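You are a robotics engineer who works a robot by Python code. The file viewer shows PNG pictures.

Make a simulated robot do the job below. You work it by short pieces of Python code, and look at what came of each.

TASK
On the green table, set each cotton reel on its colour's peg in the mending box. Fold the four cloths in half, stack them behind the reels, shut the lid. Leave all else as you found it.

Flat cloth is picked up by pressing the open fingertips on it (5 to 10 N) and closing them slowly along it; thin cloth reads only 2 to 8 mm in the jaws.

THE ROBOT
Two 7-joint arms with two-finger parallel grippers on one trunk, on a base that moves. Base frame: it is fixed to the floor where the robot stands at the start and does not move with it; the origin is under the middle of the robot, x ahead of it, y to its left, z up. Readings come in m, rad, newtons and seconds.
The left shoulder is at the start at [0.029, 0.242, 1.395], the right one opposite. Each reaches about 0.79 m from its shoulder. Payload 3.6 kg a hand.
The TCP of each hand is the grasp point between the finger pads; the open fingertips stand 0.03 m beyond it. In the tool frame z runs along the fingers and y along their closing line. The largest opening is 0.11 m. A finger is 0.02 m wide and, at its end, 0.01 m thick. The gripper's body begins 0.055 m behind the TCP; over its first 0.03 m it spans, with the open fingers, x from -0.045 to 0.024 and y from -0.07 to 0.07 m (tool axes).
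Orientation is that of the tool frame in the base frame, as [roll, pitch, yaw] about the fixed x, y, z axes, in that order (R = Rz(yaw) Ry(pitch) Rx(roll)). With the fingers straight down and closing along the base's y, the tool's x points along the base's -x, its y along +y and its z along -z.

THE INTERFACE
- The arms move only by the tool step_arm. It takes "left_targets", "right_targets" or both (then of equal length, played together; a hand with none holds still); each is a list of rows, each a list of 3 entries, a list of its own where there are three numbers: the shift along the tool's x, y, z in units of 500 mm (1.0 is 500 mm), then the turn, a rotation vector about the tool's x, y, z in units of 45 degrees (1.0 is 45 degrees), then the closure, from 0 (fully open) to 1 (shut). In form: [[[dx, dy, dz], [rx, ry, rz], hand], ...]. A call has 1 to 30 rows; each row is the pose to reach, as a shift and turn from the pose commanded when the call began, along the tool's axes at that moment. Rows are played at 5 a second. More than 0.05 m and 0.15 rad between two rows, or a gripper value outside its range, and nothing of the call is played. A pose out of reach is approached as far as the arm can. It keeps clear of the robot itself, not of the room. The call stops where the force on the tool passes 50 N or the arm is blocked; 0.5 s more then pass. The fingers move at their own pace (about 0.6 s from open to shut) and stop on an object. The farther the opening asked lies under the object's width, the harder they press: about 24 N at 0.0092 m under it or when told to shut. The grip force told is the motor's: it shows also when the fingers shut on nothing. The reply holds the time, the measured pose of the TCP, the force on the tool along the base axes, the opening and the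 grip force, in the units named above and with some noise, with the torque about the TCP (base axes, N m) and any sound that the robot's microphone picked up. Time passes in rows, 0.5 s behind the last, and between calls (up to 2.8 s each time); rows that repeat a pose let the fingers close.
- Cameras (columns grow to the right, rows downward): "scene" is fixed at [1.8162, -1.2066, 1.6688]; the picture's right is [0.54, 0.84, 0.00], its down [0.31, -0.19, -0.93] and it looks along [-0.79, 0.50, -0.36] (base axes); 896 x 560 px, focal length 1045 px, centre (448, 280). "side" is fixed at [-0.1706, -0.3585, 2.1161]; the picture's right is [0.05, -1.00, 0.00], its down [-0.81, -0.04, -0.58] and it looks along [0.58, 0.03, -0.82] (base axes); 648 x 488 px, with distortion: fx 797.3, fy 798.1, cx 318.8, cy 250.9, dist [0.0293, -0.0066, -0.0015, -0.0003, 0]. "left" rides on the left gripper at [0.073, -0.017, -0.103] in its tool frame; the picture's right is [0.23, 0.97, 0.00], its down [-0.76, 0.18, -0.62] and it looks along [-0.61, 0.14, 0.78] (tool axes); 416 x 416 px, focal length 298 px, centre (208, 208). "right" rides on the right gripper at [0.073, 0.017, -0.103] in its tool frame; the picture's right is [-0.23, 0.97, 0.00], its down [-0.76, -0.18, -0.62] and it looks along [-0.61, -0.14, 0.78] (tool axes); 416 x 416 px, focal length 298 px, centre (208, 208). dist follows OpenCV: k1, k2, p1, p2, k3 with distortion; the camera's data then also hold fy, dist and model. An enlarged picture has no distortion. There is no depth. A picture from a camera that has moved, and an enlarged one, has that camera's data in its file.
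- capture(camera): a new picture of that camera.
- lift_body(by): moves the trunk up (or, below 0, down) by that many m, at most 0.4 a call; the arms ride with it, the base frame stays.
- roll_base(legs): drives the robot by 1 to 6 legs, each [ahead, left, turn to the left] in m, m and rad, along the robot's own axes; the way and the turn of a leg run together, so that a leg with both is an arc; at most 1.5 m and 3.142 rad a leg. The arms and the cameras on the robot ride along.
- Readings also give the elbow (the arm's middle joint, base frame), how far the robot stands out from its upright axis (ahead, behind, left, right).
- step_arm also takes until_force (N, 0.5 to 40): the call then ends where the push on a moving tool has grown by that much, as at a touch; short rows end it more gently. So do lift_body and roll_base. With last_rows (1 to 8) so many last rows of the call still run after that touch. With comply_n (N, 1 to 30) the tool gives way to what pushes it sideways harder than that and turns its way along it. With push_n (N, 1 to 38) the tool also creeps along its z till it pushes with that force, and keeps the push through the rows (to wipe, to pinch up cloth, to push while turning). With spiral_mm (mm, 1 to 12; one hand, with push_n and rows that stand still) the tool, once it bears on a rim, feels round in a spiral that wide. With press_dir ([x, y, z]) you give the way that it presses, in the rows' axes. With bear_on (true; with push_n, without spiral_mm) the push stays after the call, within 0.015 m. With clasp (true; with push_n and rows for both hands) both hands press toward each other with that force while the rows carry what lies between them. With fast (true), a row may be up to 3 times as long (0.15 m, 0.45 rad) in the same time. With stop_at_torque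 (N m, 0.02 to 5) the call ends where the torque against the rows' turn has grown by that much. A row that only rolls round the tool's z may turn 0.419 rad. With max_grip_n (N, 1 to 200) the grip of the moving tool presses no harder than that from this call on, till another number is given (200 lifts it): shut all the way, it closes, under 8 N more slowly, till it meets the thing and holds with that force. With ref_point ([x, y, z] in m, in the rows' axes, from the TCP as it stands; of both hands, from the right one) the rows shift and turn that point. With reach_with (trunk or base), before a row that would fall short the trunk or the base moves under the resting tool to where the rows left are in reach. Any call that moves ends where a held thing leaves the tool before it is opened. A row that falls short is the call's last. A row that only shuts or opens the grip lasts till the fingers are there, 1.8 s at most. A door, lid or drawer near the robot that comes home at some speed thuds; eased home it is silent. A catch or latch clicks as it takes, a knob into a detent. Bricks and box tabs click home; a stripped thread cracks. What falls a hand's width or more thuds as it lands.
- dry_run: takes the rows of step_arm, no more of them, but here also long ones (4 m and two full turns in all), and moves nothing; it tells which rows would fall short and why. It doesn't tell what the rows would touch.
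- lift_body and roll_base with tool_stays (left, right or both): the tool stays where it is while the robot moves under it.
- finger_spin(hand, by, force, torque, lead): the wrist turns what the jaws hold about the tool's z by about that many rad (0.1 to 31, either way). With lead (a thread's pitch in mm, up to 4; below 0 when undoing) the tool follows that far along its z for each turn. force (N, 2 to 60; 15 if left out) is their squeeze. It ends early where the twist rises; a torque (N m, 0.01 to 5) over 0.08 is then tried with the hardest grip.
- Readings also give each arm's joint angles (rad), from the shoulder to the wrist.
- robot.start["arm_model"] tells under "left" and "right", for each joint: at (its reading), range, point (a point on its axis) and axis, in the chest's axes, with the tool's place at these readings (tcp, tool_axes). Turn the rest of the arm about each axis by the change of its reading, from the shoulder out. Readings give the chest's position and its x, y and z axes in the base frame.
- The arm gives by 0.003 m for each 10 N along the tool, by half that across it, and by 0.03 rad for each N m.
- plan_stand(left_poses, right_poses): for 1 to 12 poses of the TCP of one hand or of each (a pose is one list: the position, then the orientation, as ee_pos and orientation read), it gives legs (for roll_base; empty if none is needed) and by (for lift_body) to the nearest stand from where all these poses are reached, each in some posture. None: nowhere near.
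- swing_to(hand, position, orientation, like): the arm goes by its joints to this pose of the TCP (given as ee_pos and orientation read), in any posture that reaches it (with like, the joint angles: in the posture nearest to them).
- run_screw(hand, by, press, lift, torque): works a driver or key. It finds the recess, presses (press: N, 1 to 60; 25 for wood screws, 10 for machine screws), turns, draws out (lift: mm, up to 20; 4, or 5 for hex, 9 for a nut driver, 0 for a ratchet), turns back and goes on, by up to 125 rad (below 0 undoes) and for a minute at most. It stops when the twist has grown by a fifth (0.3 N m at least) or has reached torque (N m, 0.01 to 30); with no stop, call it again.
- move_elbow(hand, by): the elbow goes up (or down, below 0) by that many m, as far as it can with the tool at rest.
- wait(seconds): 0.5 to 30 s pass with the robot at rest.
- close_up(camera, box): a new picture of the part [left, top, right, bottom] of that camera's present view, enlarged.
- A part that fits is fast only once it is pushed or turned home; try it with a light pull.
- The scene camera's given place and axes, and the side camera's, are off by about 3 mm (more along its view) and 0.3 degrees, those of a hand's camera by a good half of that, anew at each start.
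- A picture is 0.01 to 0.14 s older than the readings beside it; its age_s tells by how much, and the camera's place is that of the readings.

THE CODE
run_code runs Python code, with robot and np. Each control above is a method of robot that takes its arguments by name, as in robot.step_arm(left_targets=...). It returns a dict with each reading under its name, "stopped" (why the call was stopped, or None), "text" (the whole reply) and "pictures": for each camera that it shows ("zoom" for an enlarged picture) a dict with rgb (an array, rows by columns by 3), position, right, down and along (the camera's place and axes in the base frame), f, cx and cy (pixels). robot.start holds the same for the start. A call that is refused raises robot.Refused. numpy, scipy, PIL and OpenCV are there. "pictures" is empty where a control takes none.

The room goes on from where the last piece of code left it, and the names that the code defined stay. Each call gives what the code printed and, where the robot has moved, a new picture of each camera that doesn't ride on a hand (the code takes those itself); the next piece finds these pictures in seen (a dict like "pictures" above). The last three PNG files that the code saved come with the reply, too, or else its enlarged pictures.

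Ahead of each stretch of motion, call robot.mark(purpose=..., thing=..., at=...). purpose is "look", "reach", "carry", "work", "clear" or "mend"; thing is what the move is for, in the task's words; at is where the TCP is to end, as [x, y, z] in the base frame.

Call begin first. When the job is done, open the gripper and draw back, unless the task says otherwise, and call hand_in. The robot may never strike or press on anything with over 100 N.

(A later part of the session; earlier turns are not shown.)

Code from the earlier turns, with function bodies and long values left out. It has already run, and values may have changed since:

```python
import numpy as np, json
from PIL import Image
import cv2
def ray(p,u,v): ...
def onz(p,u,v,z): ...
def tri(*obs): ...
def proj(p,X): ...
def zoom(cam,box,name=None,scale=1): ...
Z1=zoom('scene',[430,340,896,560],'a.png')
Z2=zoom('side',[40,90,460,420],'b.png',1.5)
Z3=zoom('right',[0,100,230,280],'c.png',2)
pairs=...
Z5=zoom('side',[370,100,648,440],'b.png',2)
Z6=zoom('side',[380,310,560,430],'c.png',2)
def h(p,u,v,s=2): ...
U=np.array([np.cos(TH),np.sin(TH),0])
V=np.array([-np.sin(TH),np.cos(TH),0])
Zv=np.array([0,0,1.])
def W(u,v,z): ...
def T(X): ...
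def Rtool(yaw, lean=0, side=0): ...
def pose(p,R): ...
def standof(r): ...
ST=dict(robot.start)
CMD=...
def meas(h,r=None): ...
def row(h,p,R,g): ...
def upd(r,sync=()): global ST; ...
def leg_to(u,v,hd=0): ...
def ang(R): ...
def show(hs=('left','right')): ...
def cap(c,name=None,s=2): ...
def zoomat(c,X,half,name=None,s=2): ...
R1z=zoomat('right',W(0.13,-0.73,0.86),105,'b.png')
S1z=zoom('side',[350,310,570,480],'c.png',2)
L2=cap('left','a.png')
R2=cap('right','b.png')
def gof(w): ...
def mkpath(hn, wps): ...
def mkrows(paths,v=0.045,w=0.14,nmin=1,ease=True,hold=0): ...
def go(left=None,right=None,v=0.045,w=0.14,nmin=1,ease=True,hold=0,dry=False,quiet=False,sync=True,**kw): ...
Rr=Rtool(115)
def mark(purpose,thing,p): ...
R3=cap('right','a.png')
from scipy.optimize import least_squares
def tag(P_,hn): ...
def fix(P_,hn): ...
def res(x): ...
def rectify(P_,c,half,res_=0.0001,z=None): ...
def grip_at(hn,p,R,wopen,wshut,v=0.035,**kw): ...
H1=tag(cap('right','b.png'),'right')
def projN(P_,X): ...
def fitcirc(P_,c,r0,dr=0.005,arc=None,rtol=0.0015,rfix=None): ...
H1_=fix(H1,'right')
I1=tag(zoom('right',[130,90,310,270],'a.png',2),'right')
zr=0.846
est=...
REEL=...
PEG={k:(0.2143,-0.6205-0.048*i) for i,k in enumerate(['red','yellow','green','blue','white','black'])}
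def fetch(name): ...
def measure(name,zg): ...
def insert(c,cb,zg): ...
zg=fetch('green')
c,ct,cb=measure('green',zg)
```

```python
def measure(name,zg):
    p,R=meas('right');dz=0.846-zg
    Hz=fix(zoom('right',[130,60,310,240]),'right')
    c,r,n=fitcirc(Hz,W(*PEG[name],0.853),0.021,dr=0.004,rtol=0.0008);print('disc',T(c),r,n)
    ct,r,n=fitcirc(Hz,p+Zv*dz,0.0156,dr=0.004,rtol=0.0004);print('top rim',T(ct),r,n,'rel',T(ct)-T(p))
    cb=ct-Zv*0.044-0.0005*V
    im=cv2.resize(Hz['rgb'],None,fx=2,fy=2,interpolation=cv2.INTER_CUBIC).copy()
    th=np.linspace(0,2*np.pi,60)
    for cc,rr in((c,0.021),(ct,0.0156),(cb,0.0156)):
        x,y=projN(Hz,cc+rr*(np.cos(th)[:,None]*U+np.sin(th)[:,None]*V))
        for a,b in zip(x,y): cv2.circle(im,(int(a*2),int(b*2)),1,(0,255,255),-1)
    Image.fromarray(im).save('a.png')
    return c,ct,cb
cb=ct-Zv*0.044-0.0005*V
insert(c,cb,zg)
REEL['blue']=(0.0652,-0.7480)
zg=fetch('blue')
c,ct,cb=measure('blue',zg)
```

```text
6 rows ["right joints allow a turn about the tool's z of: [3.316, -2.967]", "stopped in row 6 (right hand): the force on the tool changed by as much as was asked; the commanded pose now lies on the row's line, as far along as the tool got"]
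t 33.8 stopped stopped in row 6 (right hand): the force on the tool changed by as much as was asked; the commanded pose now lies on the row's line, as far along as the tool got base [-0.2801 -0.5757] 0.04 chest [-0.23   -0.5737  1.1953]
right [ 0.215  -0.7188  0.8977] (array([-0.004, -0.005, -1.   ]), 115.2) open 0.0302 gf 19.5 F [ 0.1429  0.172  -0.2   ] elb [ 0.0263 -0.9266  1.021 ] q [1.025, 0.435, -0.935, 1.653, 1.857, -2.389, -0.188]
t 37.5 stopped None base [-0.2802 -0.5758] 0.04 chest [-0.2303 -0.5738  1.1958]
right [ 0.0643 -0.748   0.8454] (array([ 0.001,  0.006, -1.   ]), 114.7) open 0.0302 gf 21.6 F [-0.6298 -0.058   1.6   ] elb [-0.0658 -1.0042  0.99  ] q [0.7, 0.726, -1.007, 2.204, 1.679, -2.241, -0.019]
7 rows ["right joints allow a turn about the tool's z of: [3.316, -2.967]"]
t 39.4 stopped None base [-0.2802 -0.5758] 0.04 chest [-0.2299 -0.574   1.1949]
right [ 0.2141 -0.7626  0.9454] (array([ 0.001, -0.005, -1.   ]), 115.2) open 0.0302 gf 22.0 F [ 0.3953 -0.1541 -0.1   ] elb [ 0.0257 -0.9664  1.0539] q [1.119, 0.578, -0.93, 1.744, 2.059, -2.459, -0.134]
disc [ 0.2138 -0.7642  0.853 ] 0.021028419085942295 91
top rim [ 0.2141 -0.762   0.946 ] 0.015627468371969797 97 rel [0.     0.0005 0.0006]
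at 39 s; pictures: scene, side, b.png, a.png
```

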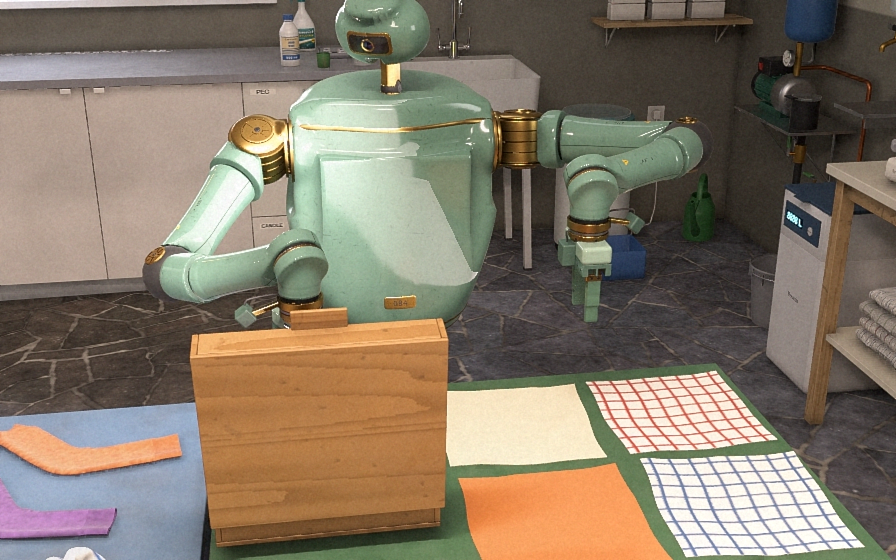

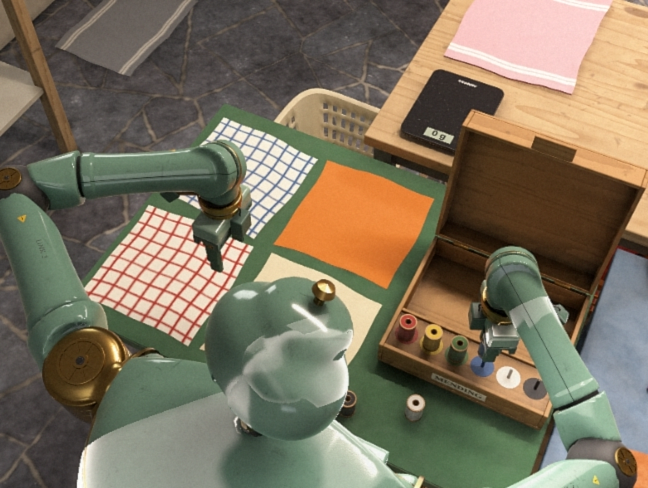

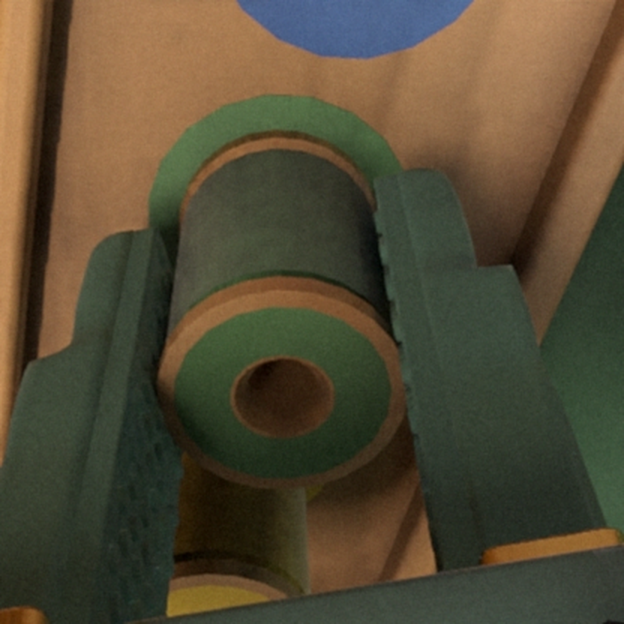

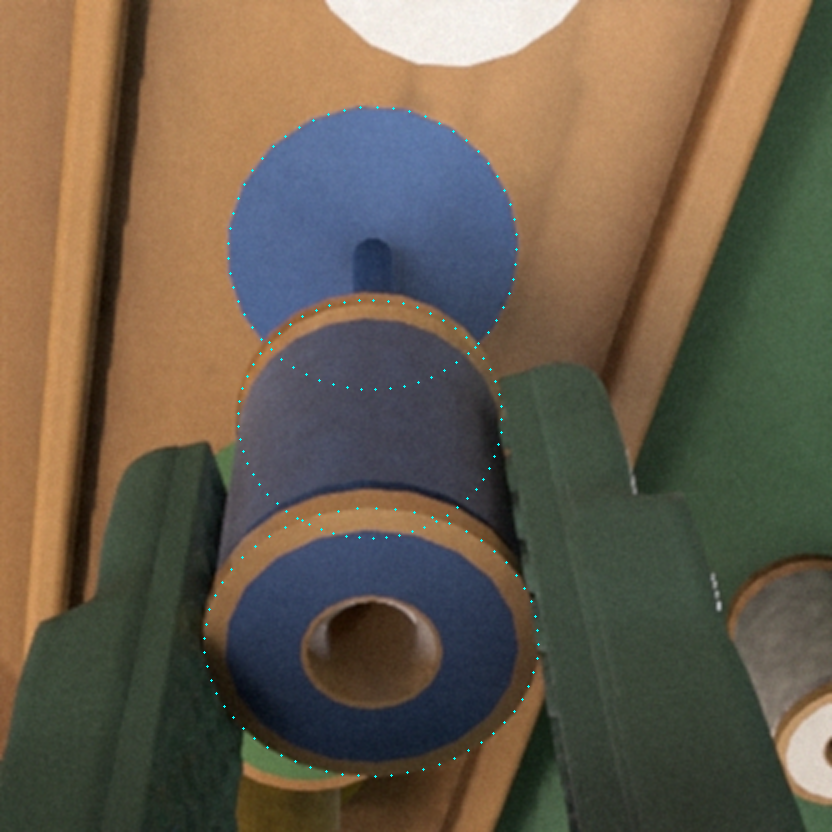

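```python
insert(c,cb-0.0005*V,zg)
zg=fetch('white')
c,ct,cb=measure('white',zg)
```

```text
6 rows ["right joints allow a turn about the tool's z of: [3.316, -2.793]", "stopped in row 6 (right hand): the force on the tool changed by as much as was asked; the commanded pose now lies on the row's line, as far along as the tool got"]
t 42.2 stopped stopped in row 6 (right hand): the force on the tool changed by as much as was asked; the commanded pose now lies on the row's line, as far along as the tool got base [-0.2801 -0.5757] 0.04 chest [-0.2301 -0.5738  1.1954]
right [ 0.2135 -0.7641  0.8981] (array([ 0.003,  0.002, -1.   ]), 115.2) open 0.0302 gf 21.4 F [ 0.3663  0.1608 -0.3   ] elb [ 0.0076 -0.9555  1.017 ] q [0.965, 0.532, -0.846, 1.705, 1.862, -2.396, -0.269]
t 45.7 stopped None base [-0.2801 -0.5757] 0.04 chest [-0.2301 -0.5738  1.1957]
right [ 0.1005 -0.6865  0.8462] (array([ 0.001, -0.003, -1.   ]), 114.7) open 0.0302 gf 18.8 F [ 0.7214  0.0982 -0.1   ] elb [-0.0211 -0.942   0.9791] q [0.815, 0.499, -1.072, 2.011, 1.716, -2.334, 0.066]
8 rows ["right joints allow a turn about the tool's z of: [3.491, -2.967]"]
t 47.8 stopped None base [-0.2801 -0.5757] 0.04 chest [-0.23   -0.5737  1.1957]
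right [ 0.214  -0.8123  0.9446] (array([-0.001,  0.002, -1.   ]), 115.3) open 0.0302 gf 18.8 F [ 0.0916  0.0402 -0.1   ] elb [ 0.0039 -0.9943  1.0521] q [1.054, 0.675, -0.836, 1.756, 2.058, -2.457, -0.251]
disc [ 0.2136 -0.8117  0.853 ] 0.021171352039694204 93
top rim [ 0.2147 -0.8121  0.9444] 0.015800029225111922 108 rel [ 0.0008  0.0002 -0.0002]
at 48 s; pictures: scene, side, b.png, a.png
```

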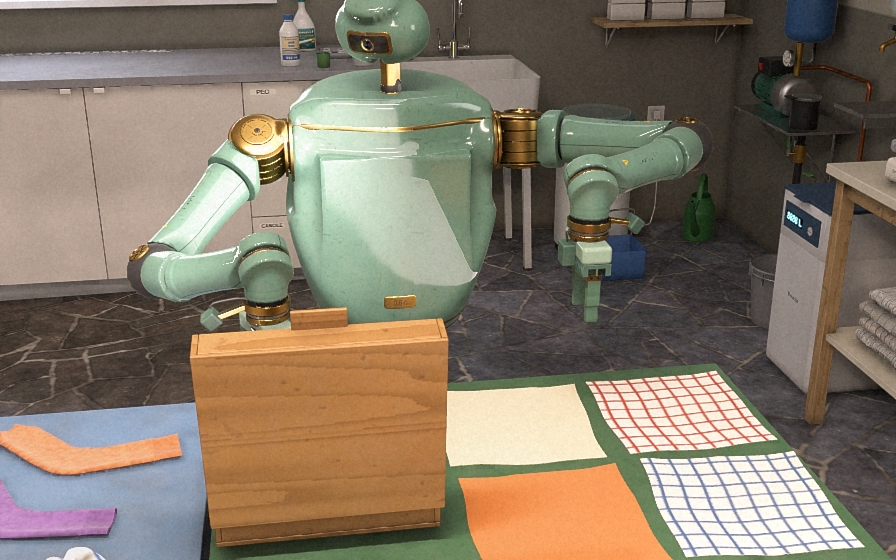

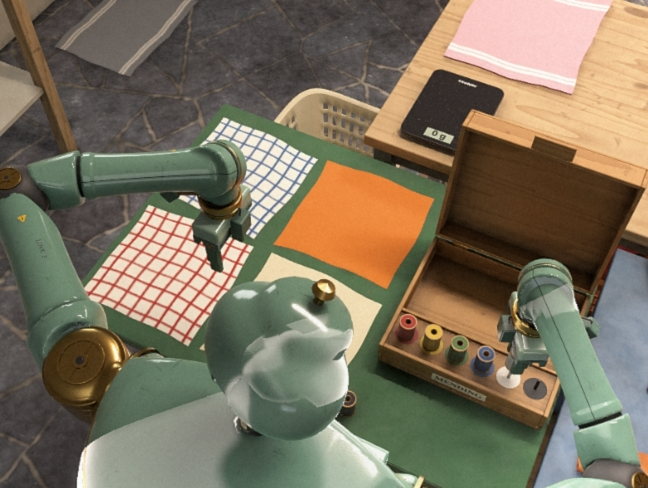

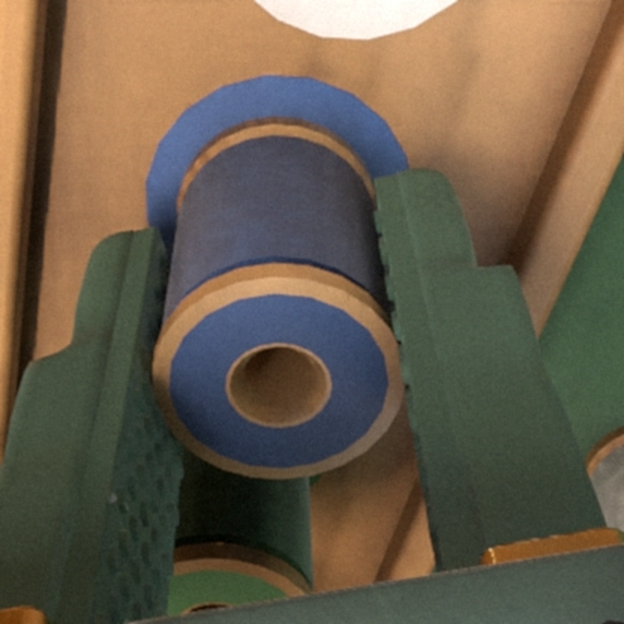

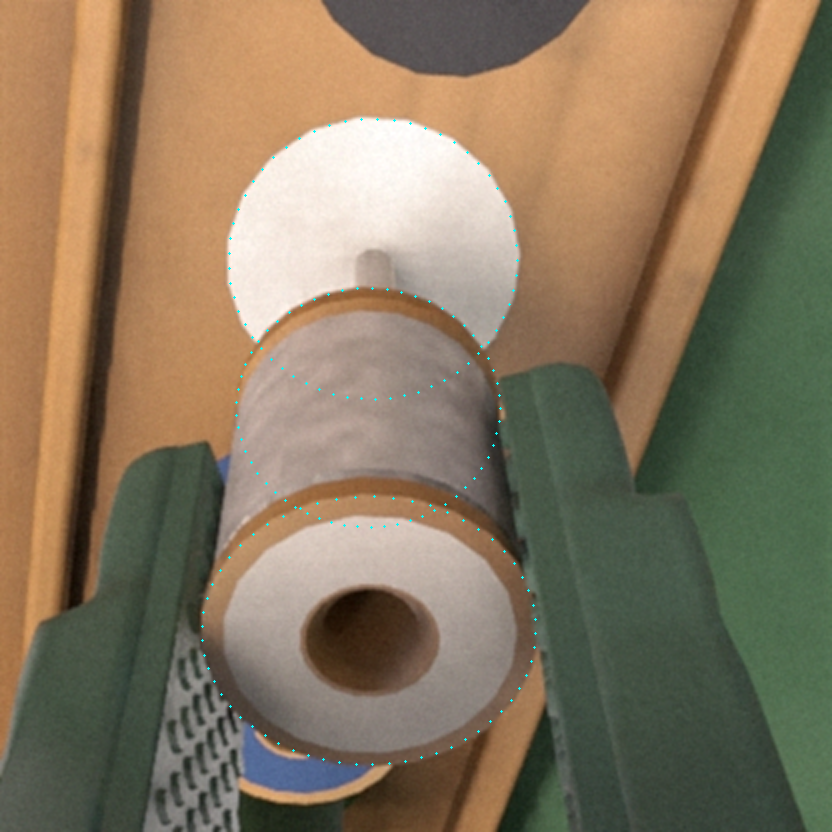

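```python
insert(c,cb,zg)
def fetch(name):
    hn='right';p0=CMD[hn]['p'].copy();t0=T(p0);u,v=REEL[name];pr=W(u,v,0.846)
    mark('reach',name+' cotton reel',pr)
    g=gof(0.047);d=np.array([u,v])-t0[:2];CMD[hn]['g']=g
    f=mkpath(hn,[(W(t0[0],t0[1],0.925),Rr,g),(W(*(t0[:2]+0.15*d),0.95),Rr,g),(W(*(t0[:2]+0.8*d),0.93),Rr,gof(0.05)),(W(u,v,0.89),Rr,gof(0.05)),(pr,Rr,gof(0.05))])
    rows=[row(hn,p0,CMD[hn]['R'],g)]+mkrows({hn:f},v=0.038)[hn+'_targets']+[row(hn,pr,Rr,gof(0.05)),row(hn,pr,Rr,gof(0.022))]
    r=robot.step_arm(right_targets=rows);upd(r,(hn,));CMD[hn]['g']=gof(0.022);show((hn,))
    zg=meas(hn)[0][2]
    assert not ST['stopped'] and 0.027<ST['right_opening']<0.034
    pu,pv=0.2135,-0.8597;pk=W(pu-0.0005,pv,0.945)
    mark('carry',name+' cotton reel',W(pu,pv,0.898))
    go(right=[(W(u+0.003,v-0.01,0.895),Rr,None),(W(0.10,-0.72,0.955),Rr,None),(W(0.165,-0.84,0.957),Rr,None),(pk,Rr,None)],v=0.042)
    return zg
zg=fetch('black')
c,ct,cb=measure('black',zg)
```

```text
6 rows ["right joints allow a turn about the tool's z of: [3.491, -2.793]", "stopped in row 6 (right hand): the force on the tool changed by as much as was asked; the commanded pose now lies on the row's line, as far along as the tool got"]
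t 50.5 stopped stopped in row 6 (right hand): the force on the tool changed by as much as was asked; the commanded pose now lies on the row's line, as far along as the tool got base [-0.2801 -0.5757] 0.04 chest [-0.2299 -0.5738  1.195 ]
right [ 0.2131 -0.8106  0.8988] (array([-0.001, -0.   , -1.   ]), 114.8) open 0.0302 gf 19.0 F [ 0.728  -0.6633  1.    ] elb [-0.0105 -0.9809  1.0181] q [0.916, 0.621, -0.764, 1.721, 1.874, -2.398, -0.356]
t 54.3 stopped None base [-0.2801 -0.5757] 0.04 chest [-0.2301 -0.5738  1.1952]
right [ 0.0543 -0.5764  0.8469] (array([-0.006,  0.   , -1.   ]), 115.1) open 0.0296 gf 19.2 F [-0.5829 -0.9112  1.4   ] elb [ 0.0113 -0.8568  0.976 ] q [0.915, 0.22, -1.306, 1.932, 1.719, -2.347, 0.361]
11 rows ["right joints allow a turn about the tool's z of: [3.491, -2.793]"]
t 57.1 stopped None base [-0.2802 -0.5758] 0.04 chest [-0.2298 -0.5739  1.1948]
right [ 0.2124 -0.8613  0.9454] (array([ 0.006,  0.001, -1.   ]), 114.8) open 0.0296 gf 19.5 F [ 0.0916  0.0402 -0.1   ] elb [-0.0171 -1.0187  1.0529] q [1.0, 0.771, -0.749, 1.758, 2.054, -2.442, -0.365]
disc [ 0.2134 -0.859   0.853 ] 0.021224485094840415 84
top rim [ 0.2141 -0.8638  0.9445] 0.01554253070838985 104 rel [ 0.0017 -0.0025 -0.0009]
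at 57 s; pictures: scene, side, b.png, a.png
```

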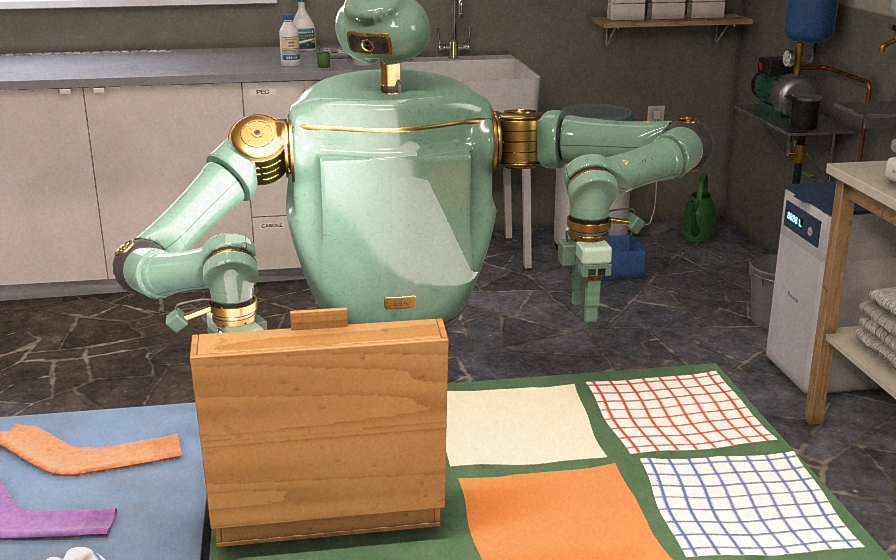

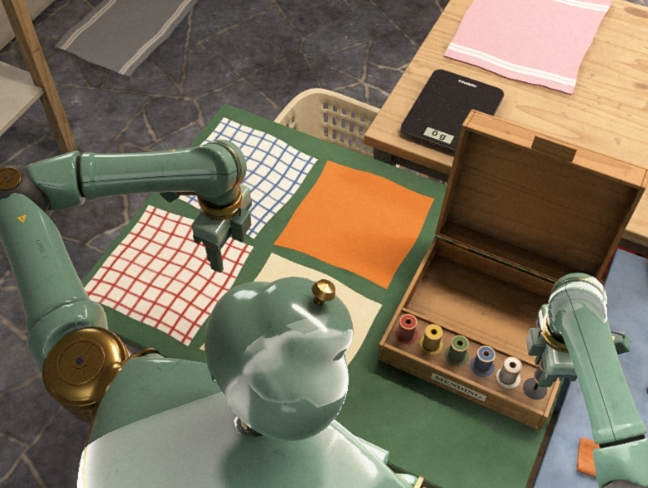

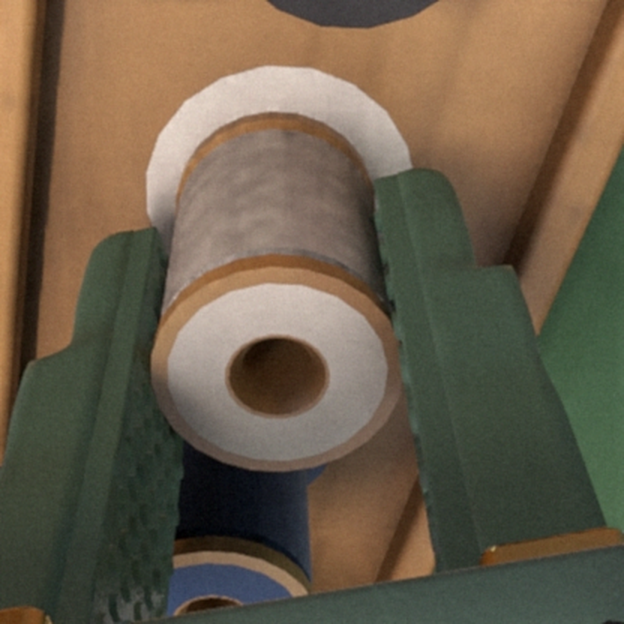

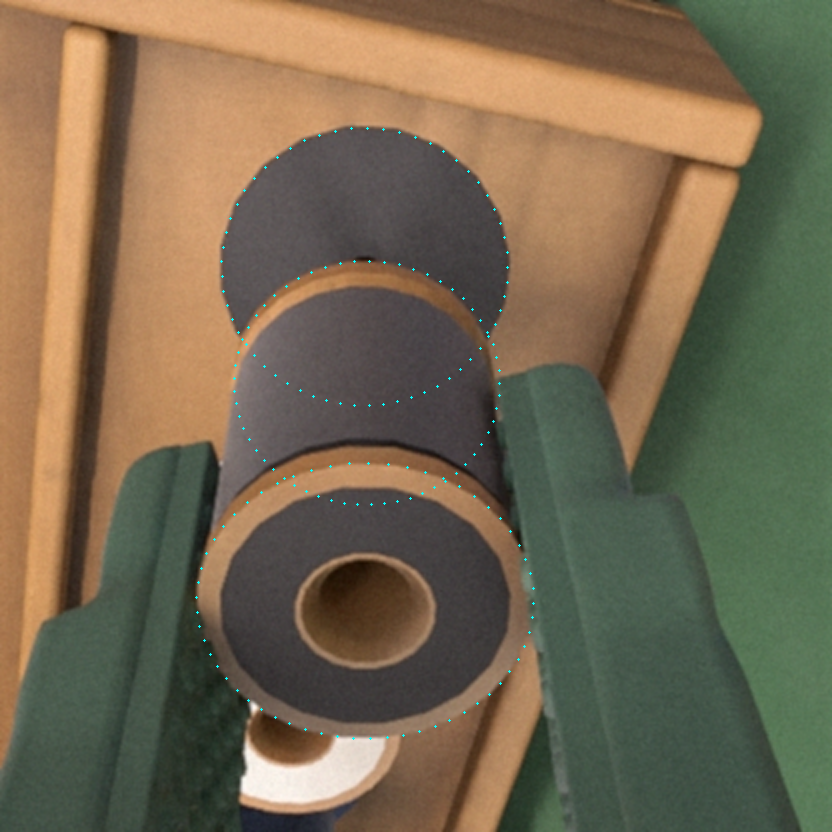

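```python
H6=fix(cap('right','c.png'),'right')
p,R=meas('right');d=c-cb;d[2]=0
a=p+d;a[2]=0.937;b=a.copy();b[2]=zg+0.0505
go(right=[(a,Rr,None),(b,Rr,None)],v=0.011,until_force=4)
zoom('right',[130,90,310,270],'b.png',1.5)
L3=fix(cap('left','a.png'),'left')
```

```text
6 rows ["right joints allow a turn about the tool's z of: [3.491, -2.793]", "stopped in row 4 (right hand): the force on the tool changed by as much as was asked; the commanded pose now lies on the row's line, as far along as the tool got"]
t 58.7 stopped stopped in row 4 (right hand): the force on the tool changed by as much as was asked; the commanded pose now lies on the row's line, as far along as the tool got base [-0.2801 -0.5757] 0.04 chest [-0.2297 -0.5738  1.1948]
right [ 0.212  -0.8556  0.9275] (array([ 0.002, -0.001, -1.   ]), 114.8) open 0.0293 gf 18.5 F [ 0.029  -0.3149  0.    ] elb [-0.0195 -1.0131  1.042 ] q [0.958, 0.747, -0.742, 1.747, 1.988, -2.41, -0.394]
at 59 s; pictures: scene, side, c.png, b.png, a.png
```

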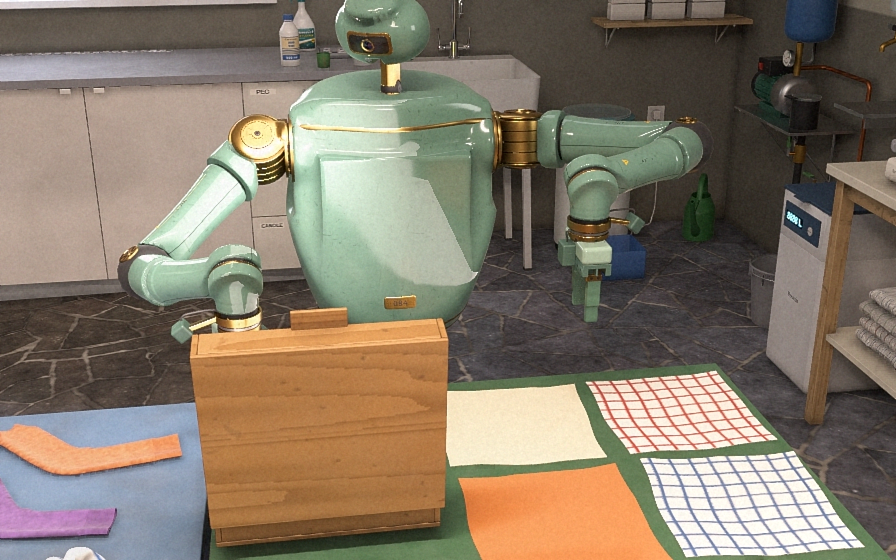

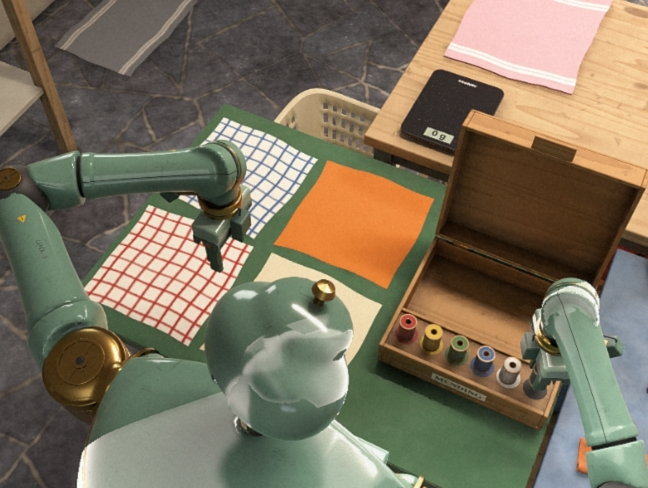

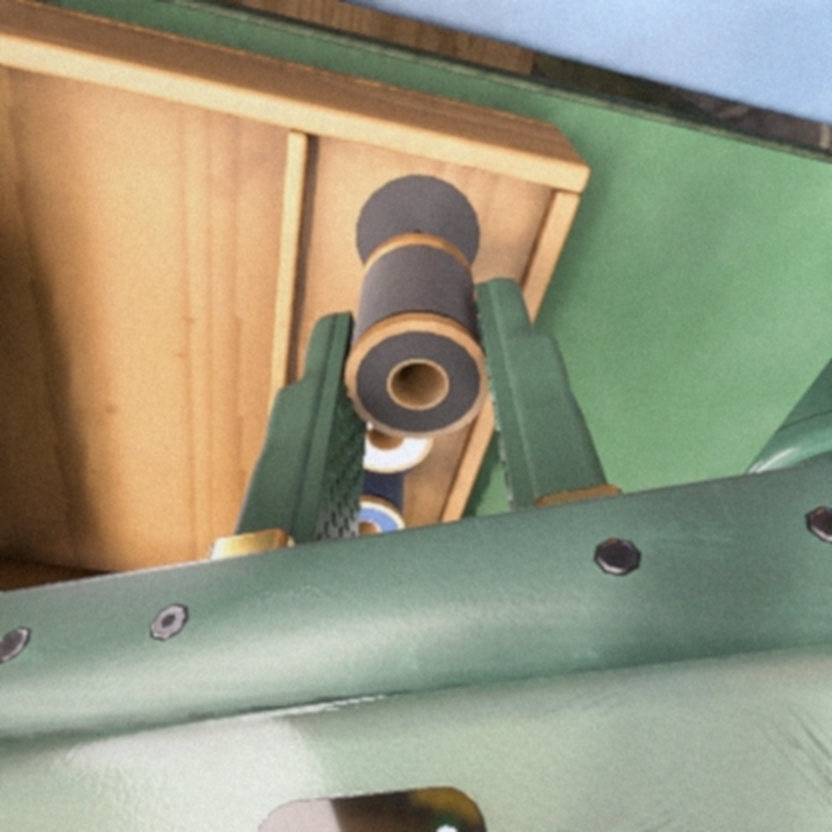

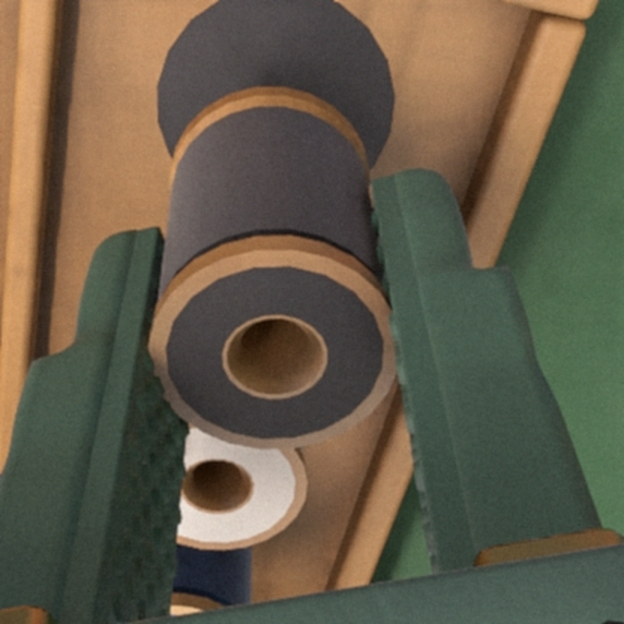

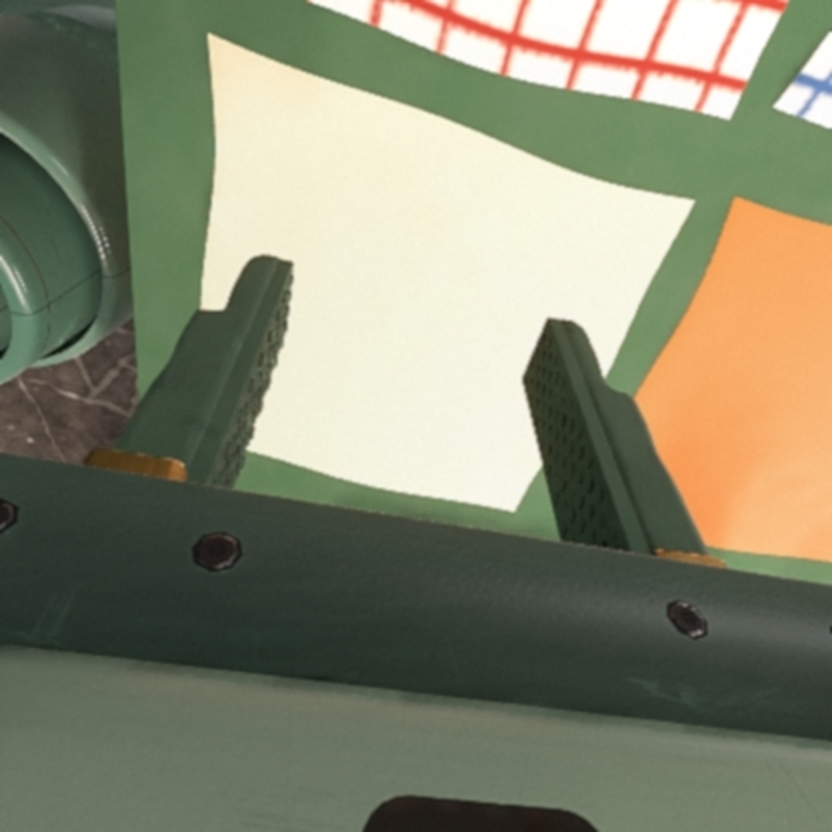

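```python
c,ct,cb=measure('black',zg)
Zs=zoom('side',[505,355,565,405],'b.png',1.5)
Zk=fix(zoom('right',[165,95,255,185],'c.png',2),'right')
print(ST['right_ft_torque'],ST['right_wrist_force'])
```

```text
disc [ 0.2134 -0.8596  0.853 ] 0.021170947290958926 85
top rim [ 0.2134 -0.8579  0.9266] 0.01527064216571691 102 rel [ 0.0014 -0.0024 -0.0009]
[0.02, 0.07, -0.01] [-0.1, -0.3, 0.0]
at 59 s; pictures: a.png, b.png, c.png
```

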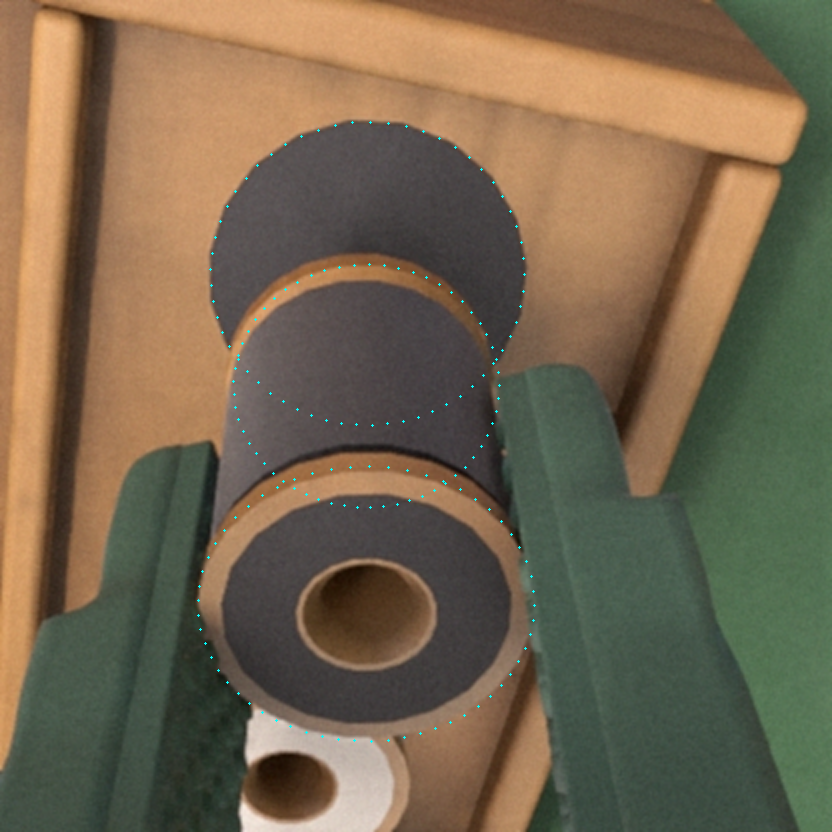

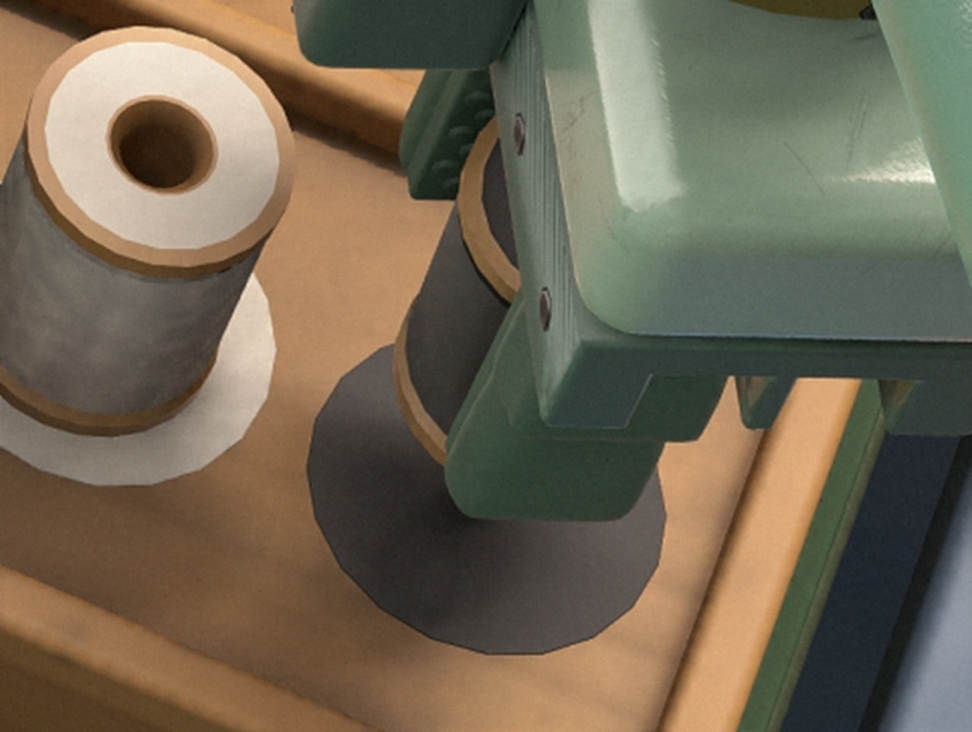

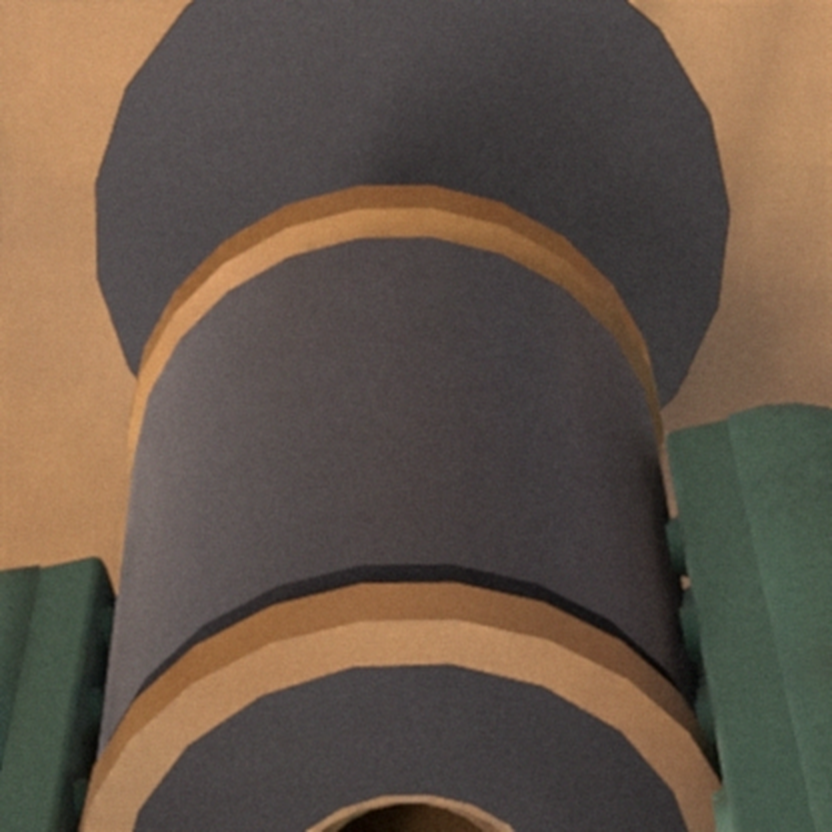

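```python
def circpts(P_,pts,z,r=None,s=1.5):
    a=np.array([T(onz(P_,u/s,v/s,z))[:2] for u,v in pts])
    if r: q=least_squares(lambda q:np.linalg.norm(a-q,axis=1)-r,a.mean(0)+[0,-0.008],x_scale=1e-3)
    else: q=least_squares(lambda q:np.linalg.norm(a-q[:2],axis=1)-q[2],np.r_[a.mean(0),0.02],x_scale=1e-3)
    return q.x,np.round(q.fun,4)
print('disc',circpts(Zs,[(308,470),(316,415),(343,372),(392,346),(345,578),(430,637),(520,654),(595,637),(655,565),(665,510)],0.853))
for z in(0.881,0.883,0.885): print('reel foot',z,circpts(Zs,[(393,355),(396,395),(412,430),(440,460)],z,0.0156))
print('reel top',circpts(Zs,[(457,200),(468,160),(495,120),(470,240),(505,280)],0.927,0.0156))
print('white disc',circpts(Zs,[(275,350),(262,405),(215,460),(160,482),(85,484),(20,462),(262,285)],0.853))
print('white foot',circpts(Zs,[(0,395),(45,425),(105,436),(160,424),(200,392),(216,355)],0.853,0.0156))
I1_=fix(I1,'right')
print('red seated: disc',T(fitcirc(I1_,W(0.2145,-0.6205,0.8535),0.021,dr=0.003,rtol=0.001,arc=(-170,20))[0]),'foot',circpts(I1_,[(370,152),(310,163),(258,205),(237,260),(430,163),(480,203)],0.8535,0.0156,2))
```

```text
disc (array([ 0.2162, -0.8498,  0.0209]), array([-0.0003,  0.0001,  0.0003, -0.0003,  0.0003, -0.0002, -0.0002,
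        0.0002, -0.0001,  0.0001]))
reel foot 0.881 (array([ 0.2164, -0.8485]), array([-0.0001,  0.0001,  0.0001, -0.0001]))
reel foot 0.883 (array([ 0.2153, -0.8484]), array([-0.0001,  0.0001,  0.0001, -0.0001]))
reel foot 0.885 (array([ 0.2142, -0.8483]), array([-0.0001,  0.0001,  0.0001, -0.0001]))
reel top (array([ 0.2142, -0.8472]), array([ 0.0006, -0.0002, -0.0003,  0.0003, -0.0006]))
white disc (array([ 0.2165, -0.8014,  0.0213]), array([-0.    , -0.    ,  0.0001, -0.0001, -0.    ,  0.    ,  0.    ]))
white foot (array([ 0.1974, -0.8157]), array([ 0.0062,  0.    , -0.0055, -0.0051,  0.0005,  0.006 ]))
red seated: disc [ 0.2144 -0.6209  0.8535] foot (array([ 0.224 , -0.6413]), array([-0.0058, -0.0067, -0.0001,  0.0074,  0.    ,  0.0076]))
at 59 s; pictures: none, as the robot has not moved
```

```python
p,R=meas('right');a=p+0.0006*U-0.0022*V;b=a.copy();b[2]=zg+0.0505
mark('carry','black cotton reel',b)
go(right=[(a-0.0005*Zv,Rr,None,0.25),(b,Rr,None,1.0)],v=0.007,ease=False,until_force=4)
I6=fix(zoom('right',[130,90,310,270],'b.png',1.5),'right')
```

```text
5 rows ["right joints allow a turn about the tool's z of: [3.665, -2.618]", "stopped in row 5 (right hand): the force on the tool changed by as much as was asked; the commanded pose now lies on the row's line, as far along as the tool got"]
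t 60.7 stopped stopped in row 5 (right hand): the force on the tool changed by as much as was asked; the commanded pose now lies on the row's line, as far along as the tool got base [-0.2801 -0.5757] 0.04 chest [-0.2299 -0.5738  1.1948]
right [ 0.2121 -0.8568  0.902 ] (array([ 0.002, -0.001, -1.   ]), 115.3) open 0.0293 gf 18.3 F [ 0.498   0.1094 -0.3   ] elb [-0.0273 -1.0078  1.0272] q [0.89, 0.721, -0.712, 1.721, 1.883, -2.354, -0.482]
at 61 s; pictures: scene, side, b.png
```

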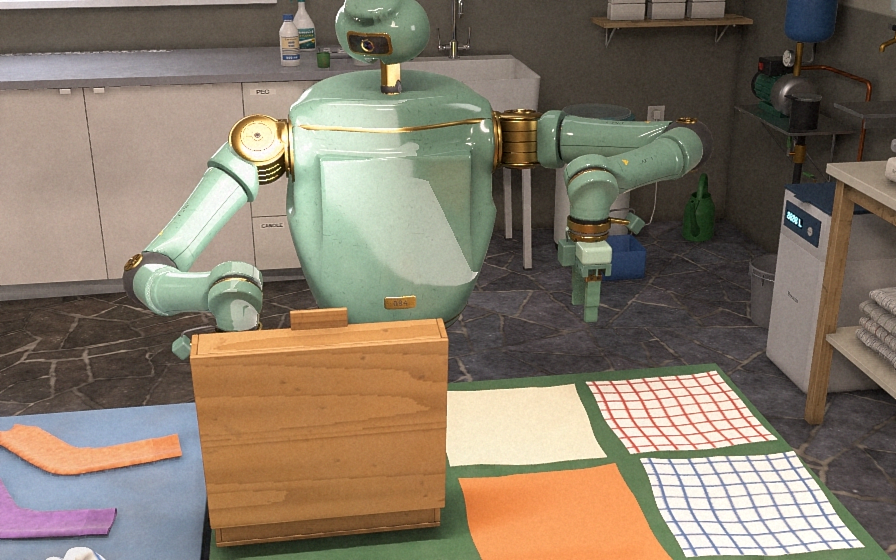

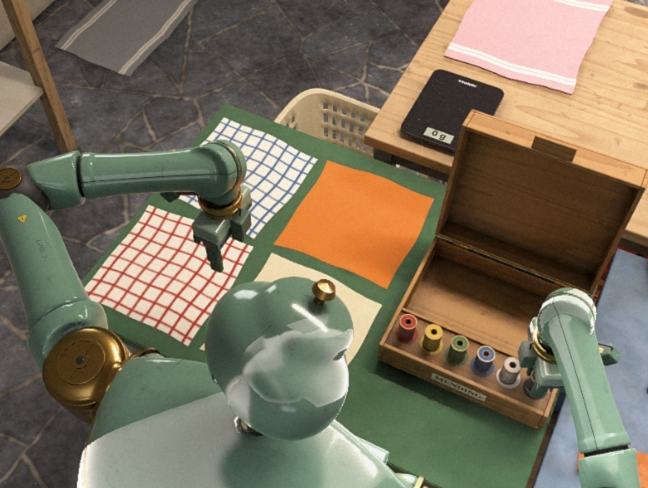

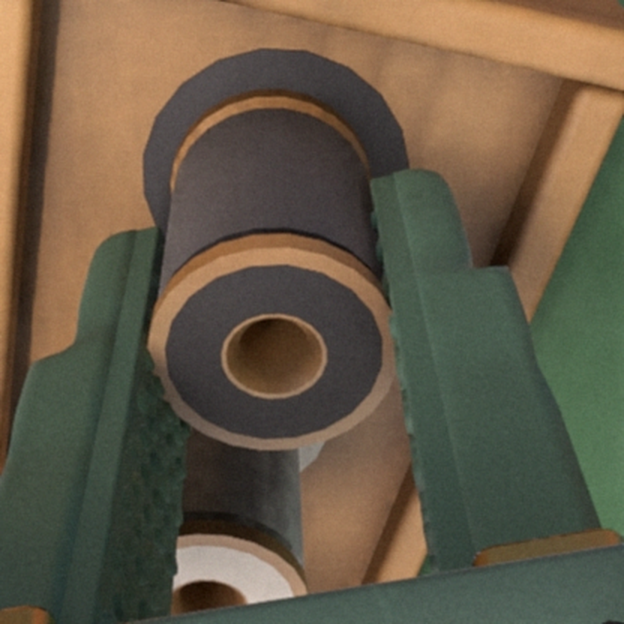

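```python
zt=0.802
SO=np.array([-0.002,-0.0103,0])
def Ts(P_,u,v,z,s=1): return (T(onz(P_,u/s,v/s,z))+SO)
# wall height from the outer corner seen by the side camera (S1z): top (184,200), bottom (175,282)
B=onz(S1z,175/2,282/2,zt);o,d=ray(S1z,184/2,200/2);t=((B-o)[:2]@d[:2])/(d[:2]@d[:2]);print('front-left',T(B)+SO,T(o+t*d)+SO)
B=onz(Z6,1153/2,921/2,zt);o,d=ray(Z6,1203/2,828/2);t=((B-o)[:2]@d[:2])/(d[:2]@d[:2]);print('front-right',T(B)+SO,T(o+t*d)+SO)
zw=0.862
for k,(u,v) in dict(bl=(668,392),br=(1117,560),bl_in=(680,398),br_in=(1100,562),divl=(577,598),divr=(1021,782)).items(): print(k,Ts(Z5,u,v,zw,2))
for k,(u,v) in dict(fbl=(668,443),fbr=(1073,622)).items(): print(k,Ts(Z5,u,v,0.81,2))
print('H6 div',T(onz(H6,288/2,132/2,0.86)),'wall in',T(onz(H6,0,65/2,zw)),'corner',T(onz(H6,590/2,170/2,zw)))
print('H1 div',T(onz(H1_,280/2,298/2,0.86)),'wall in',T(onz(H1_,0,250/2,zw)))
print('cream L3',[T(onz(L3,u/2,v/2,zt+0.001))[:2] for u,v in((207,33),(695,200),(515,512))],'orange nl',T(onz(L3,734/2,197/2,zt)),'red fr',T(onz(L3,731/2,120/2,zt)),'blue nr',T(onz(L3,773/2,107/2,zt)))
print('cream R H1',[T(onz(H1_,u/2,v/2,zt+0.001))[:2] for u,v in((728,434),(244,322),(164,321))])
L2_=fix(L2,'left')
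print('cream L2',[T(onz(L2_,u/2,v/2,zt+0.001))[:2] for u,v in((523,63),(390,434),(387,470))])
C0={}
for k,(a,b) in pairs.items():
    C0[k]=Ts(Z2,b[0],b[1],zt+0.001,1.5);print(k,C0[k][:2],T(onz(Z1,*a,zt+0.001))[:2])
for k,b in dict(cream_nr=(634,710),or_fl=(656,156),or_fr=(893,241)).items(): C0[k]=Ts(Z2,*b,zt+0.001,1.5);print(k,C0[k][:2])
zoom('side',[400,215,620,400],'a.png',2)
```

```text
front-left [ 0.1698 -0.5857  0.802 ] [ 0.1697 -0.5852  0.8564]
front-right [ 0.1707 -0.8952  0.802 ] [ 0.1708 -0.8946  0.8561]
bl [ 0.4333 -0.5857  0.862 ]
br [ 0.438 -0.895  0.862]
bl_in [ 0.4323 -0.5949  0.862 ]
br_in [ 0.4316 -0.8856  0.862 ]
divl [ 0.2552 -0.5948  0.862 ]
divr [ 0.2562 -0.8862  0.862 ]
fbl [ 0.4307 -0.5934  0.81  ]
fbr [ 0.4162 -0.8862  0.81  ]
H6 div [ 0.258 -0.886  0.86 ] wall in [ 0.3361 -0.8875  0.862 ] corner [ 0.1678 -0.8944  0.862 ]
H1 div [ 0.2584 -0.5946  0.86  ] wall in [ 0.3466 -0.5947  0.862 ]
cream L3 [array([ 0.0439, -0.2813]), array([ 0.2967, -0.2976]), array([ 0.2849, -0.5497])] orange nl [ 0.3165 -0.2916  0.802 ] red fr [ 0.2943 -0.2585  0.802 ] blue nr [ 0.3109 -0.2486  0.802 ]
cream R H1 [array([ 0.0289, -0.5302]), array([ 0.2819, -0.5469]), array([ 0.3179, -0.54  ])]
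cream L2 [array([ 0.0329, -0.5307]), array([ 0.2868, -0.5466]), array([ 0.3244, -0.5414])]
red_nl [ 0.0315 -0.0128] [ 0.0093 -0.0057]
red_nr [ 0.036  -0.2593] [ 0.014 -0.259]
red_fr [ 0.2889 -0.2572] [ 0.2708 -0.2563]
red_fl [ 0.2834 -0.0073] [ 0.2642 -0.0045]
blue_nl [0.3243 0.0016] [0.3043 0.006 ]
blue_nr [ 0.3061 -0.2486] [ 0.2884 -0.2466]
blue_fr [ 0.5581 -0.2668] [ 0.5441 -0.267 ]
blue_fl [ 0.5749 -0.0183] [ 0.5587 -0.0152]
cream_nl [ 0.0401 -0.2822] [ 0.0211 -0.2815]
cream_fl [ 0.2916 -0.2973] [ 0.276  -0.2966]
cream_fr [ 0.2788 -0.5461] [ 0.2645 -0.5486]
or_nl [ 0.3123 -0.2912] [ 0.2962 -0.2892]
or_nr [ 0.318  -0.5393] [ 0.3022 -0.5415]
tab_nl [-0.0016  0.0008] [-0.0227  0.0053]
cream_nr [ 0.029  -0.5322]
or_fl [ 0.5639 -0.2871]
or_fr [ 0.5685 -0.5368]
at 61 s; pictures: a.png
```

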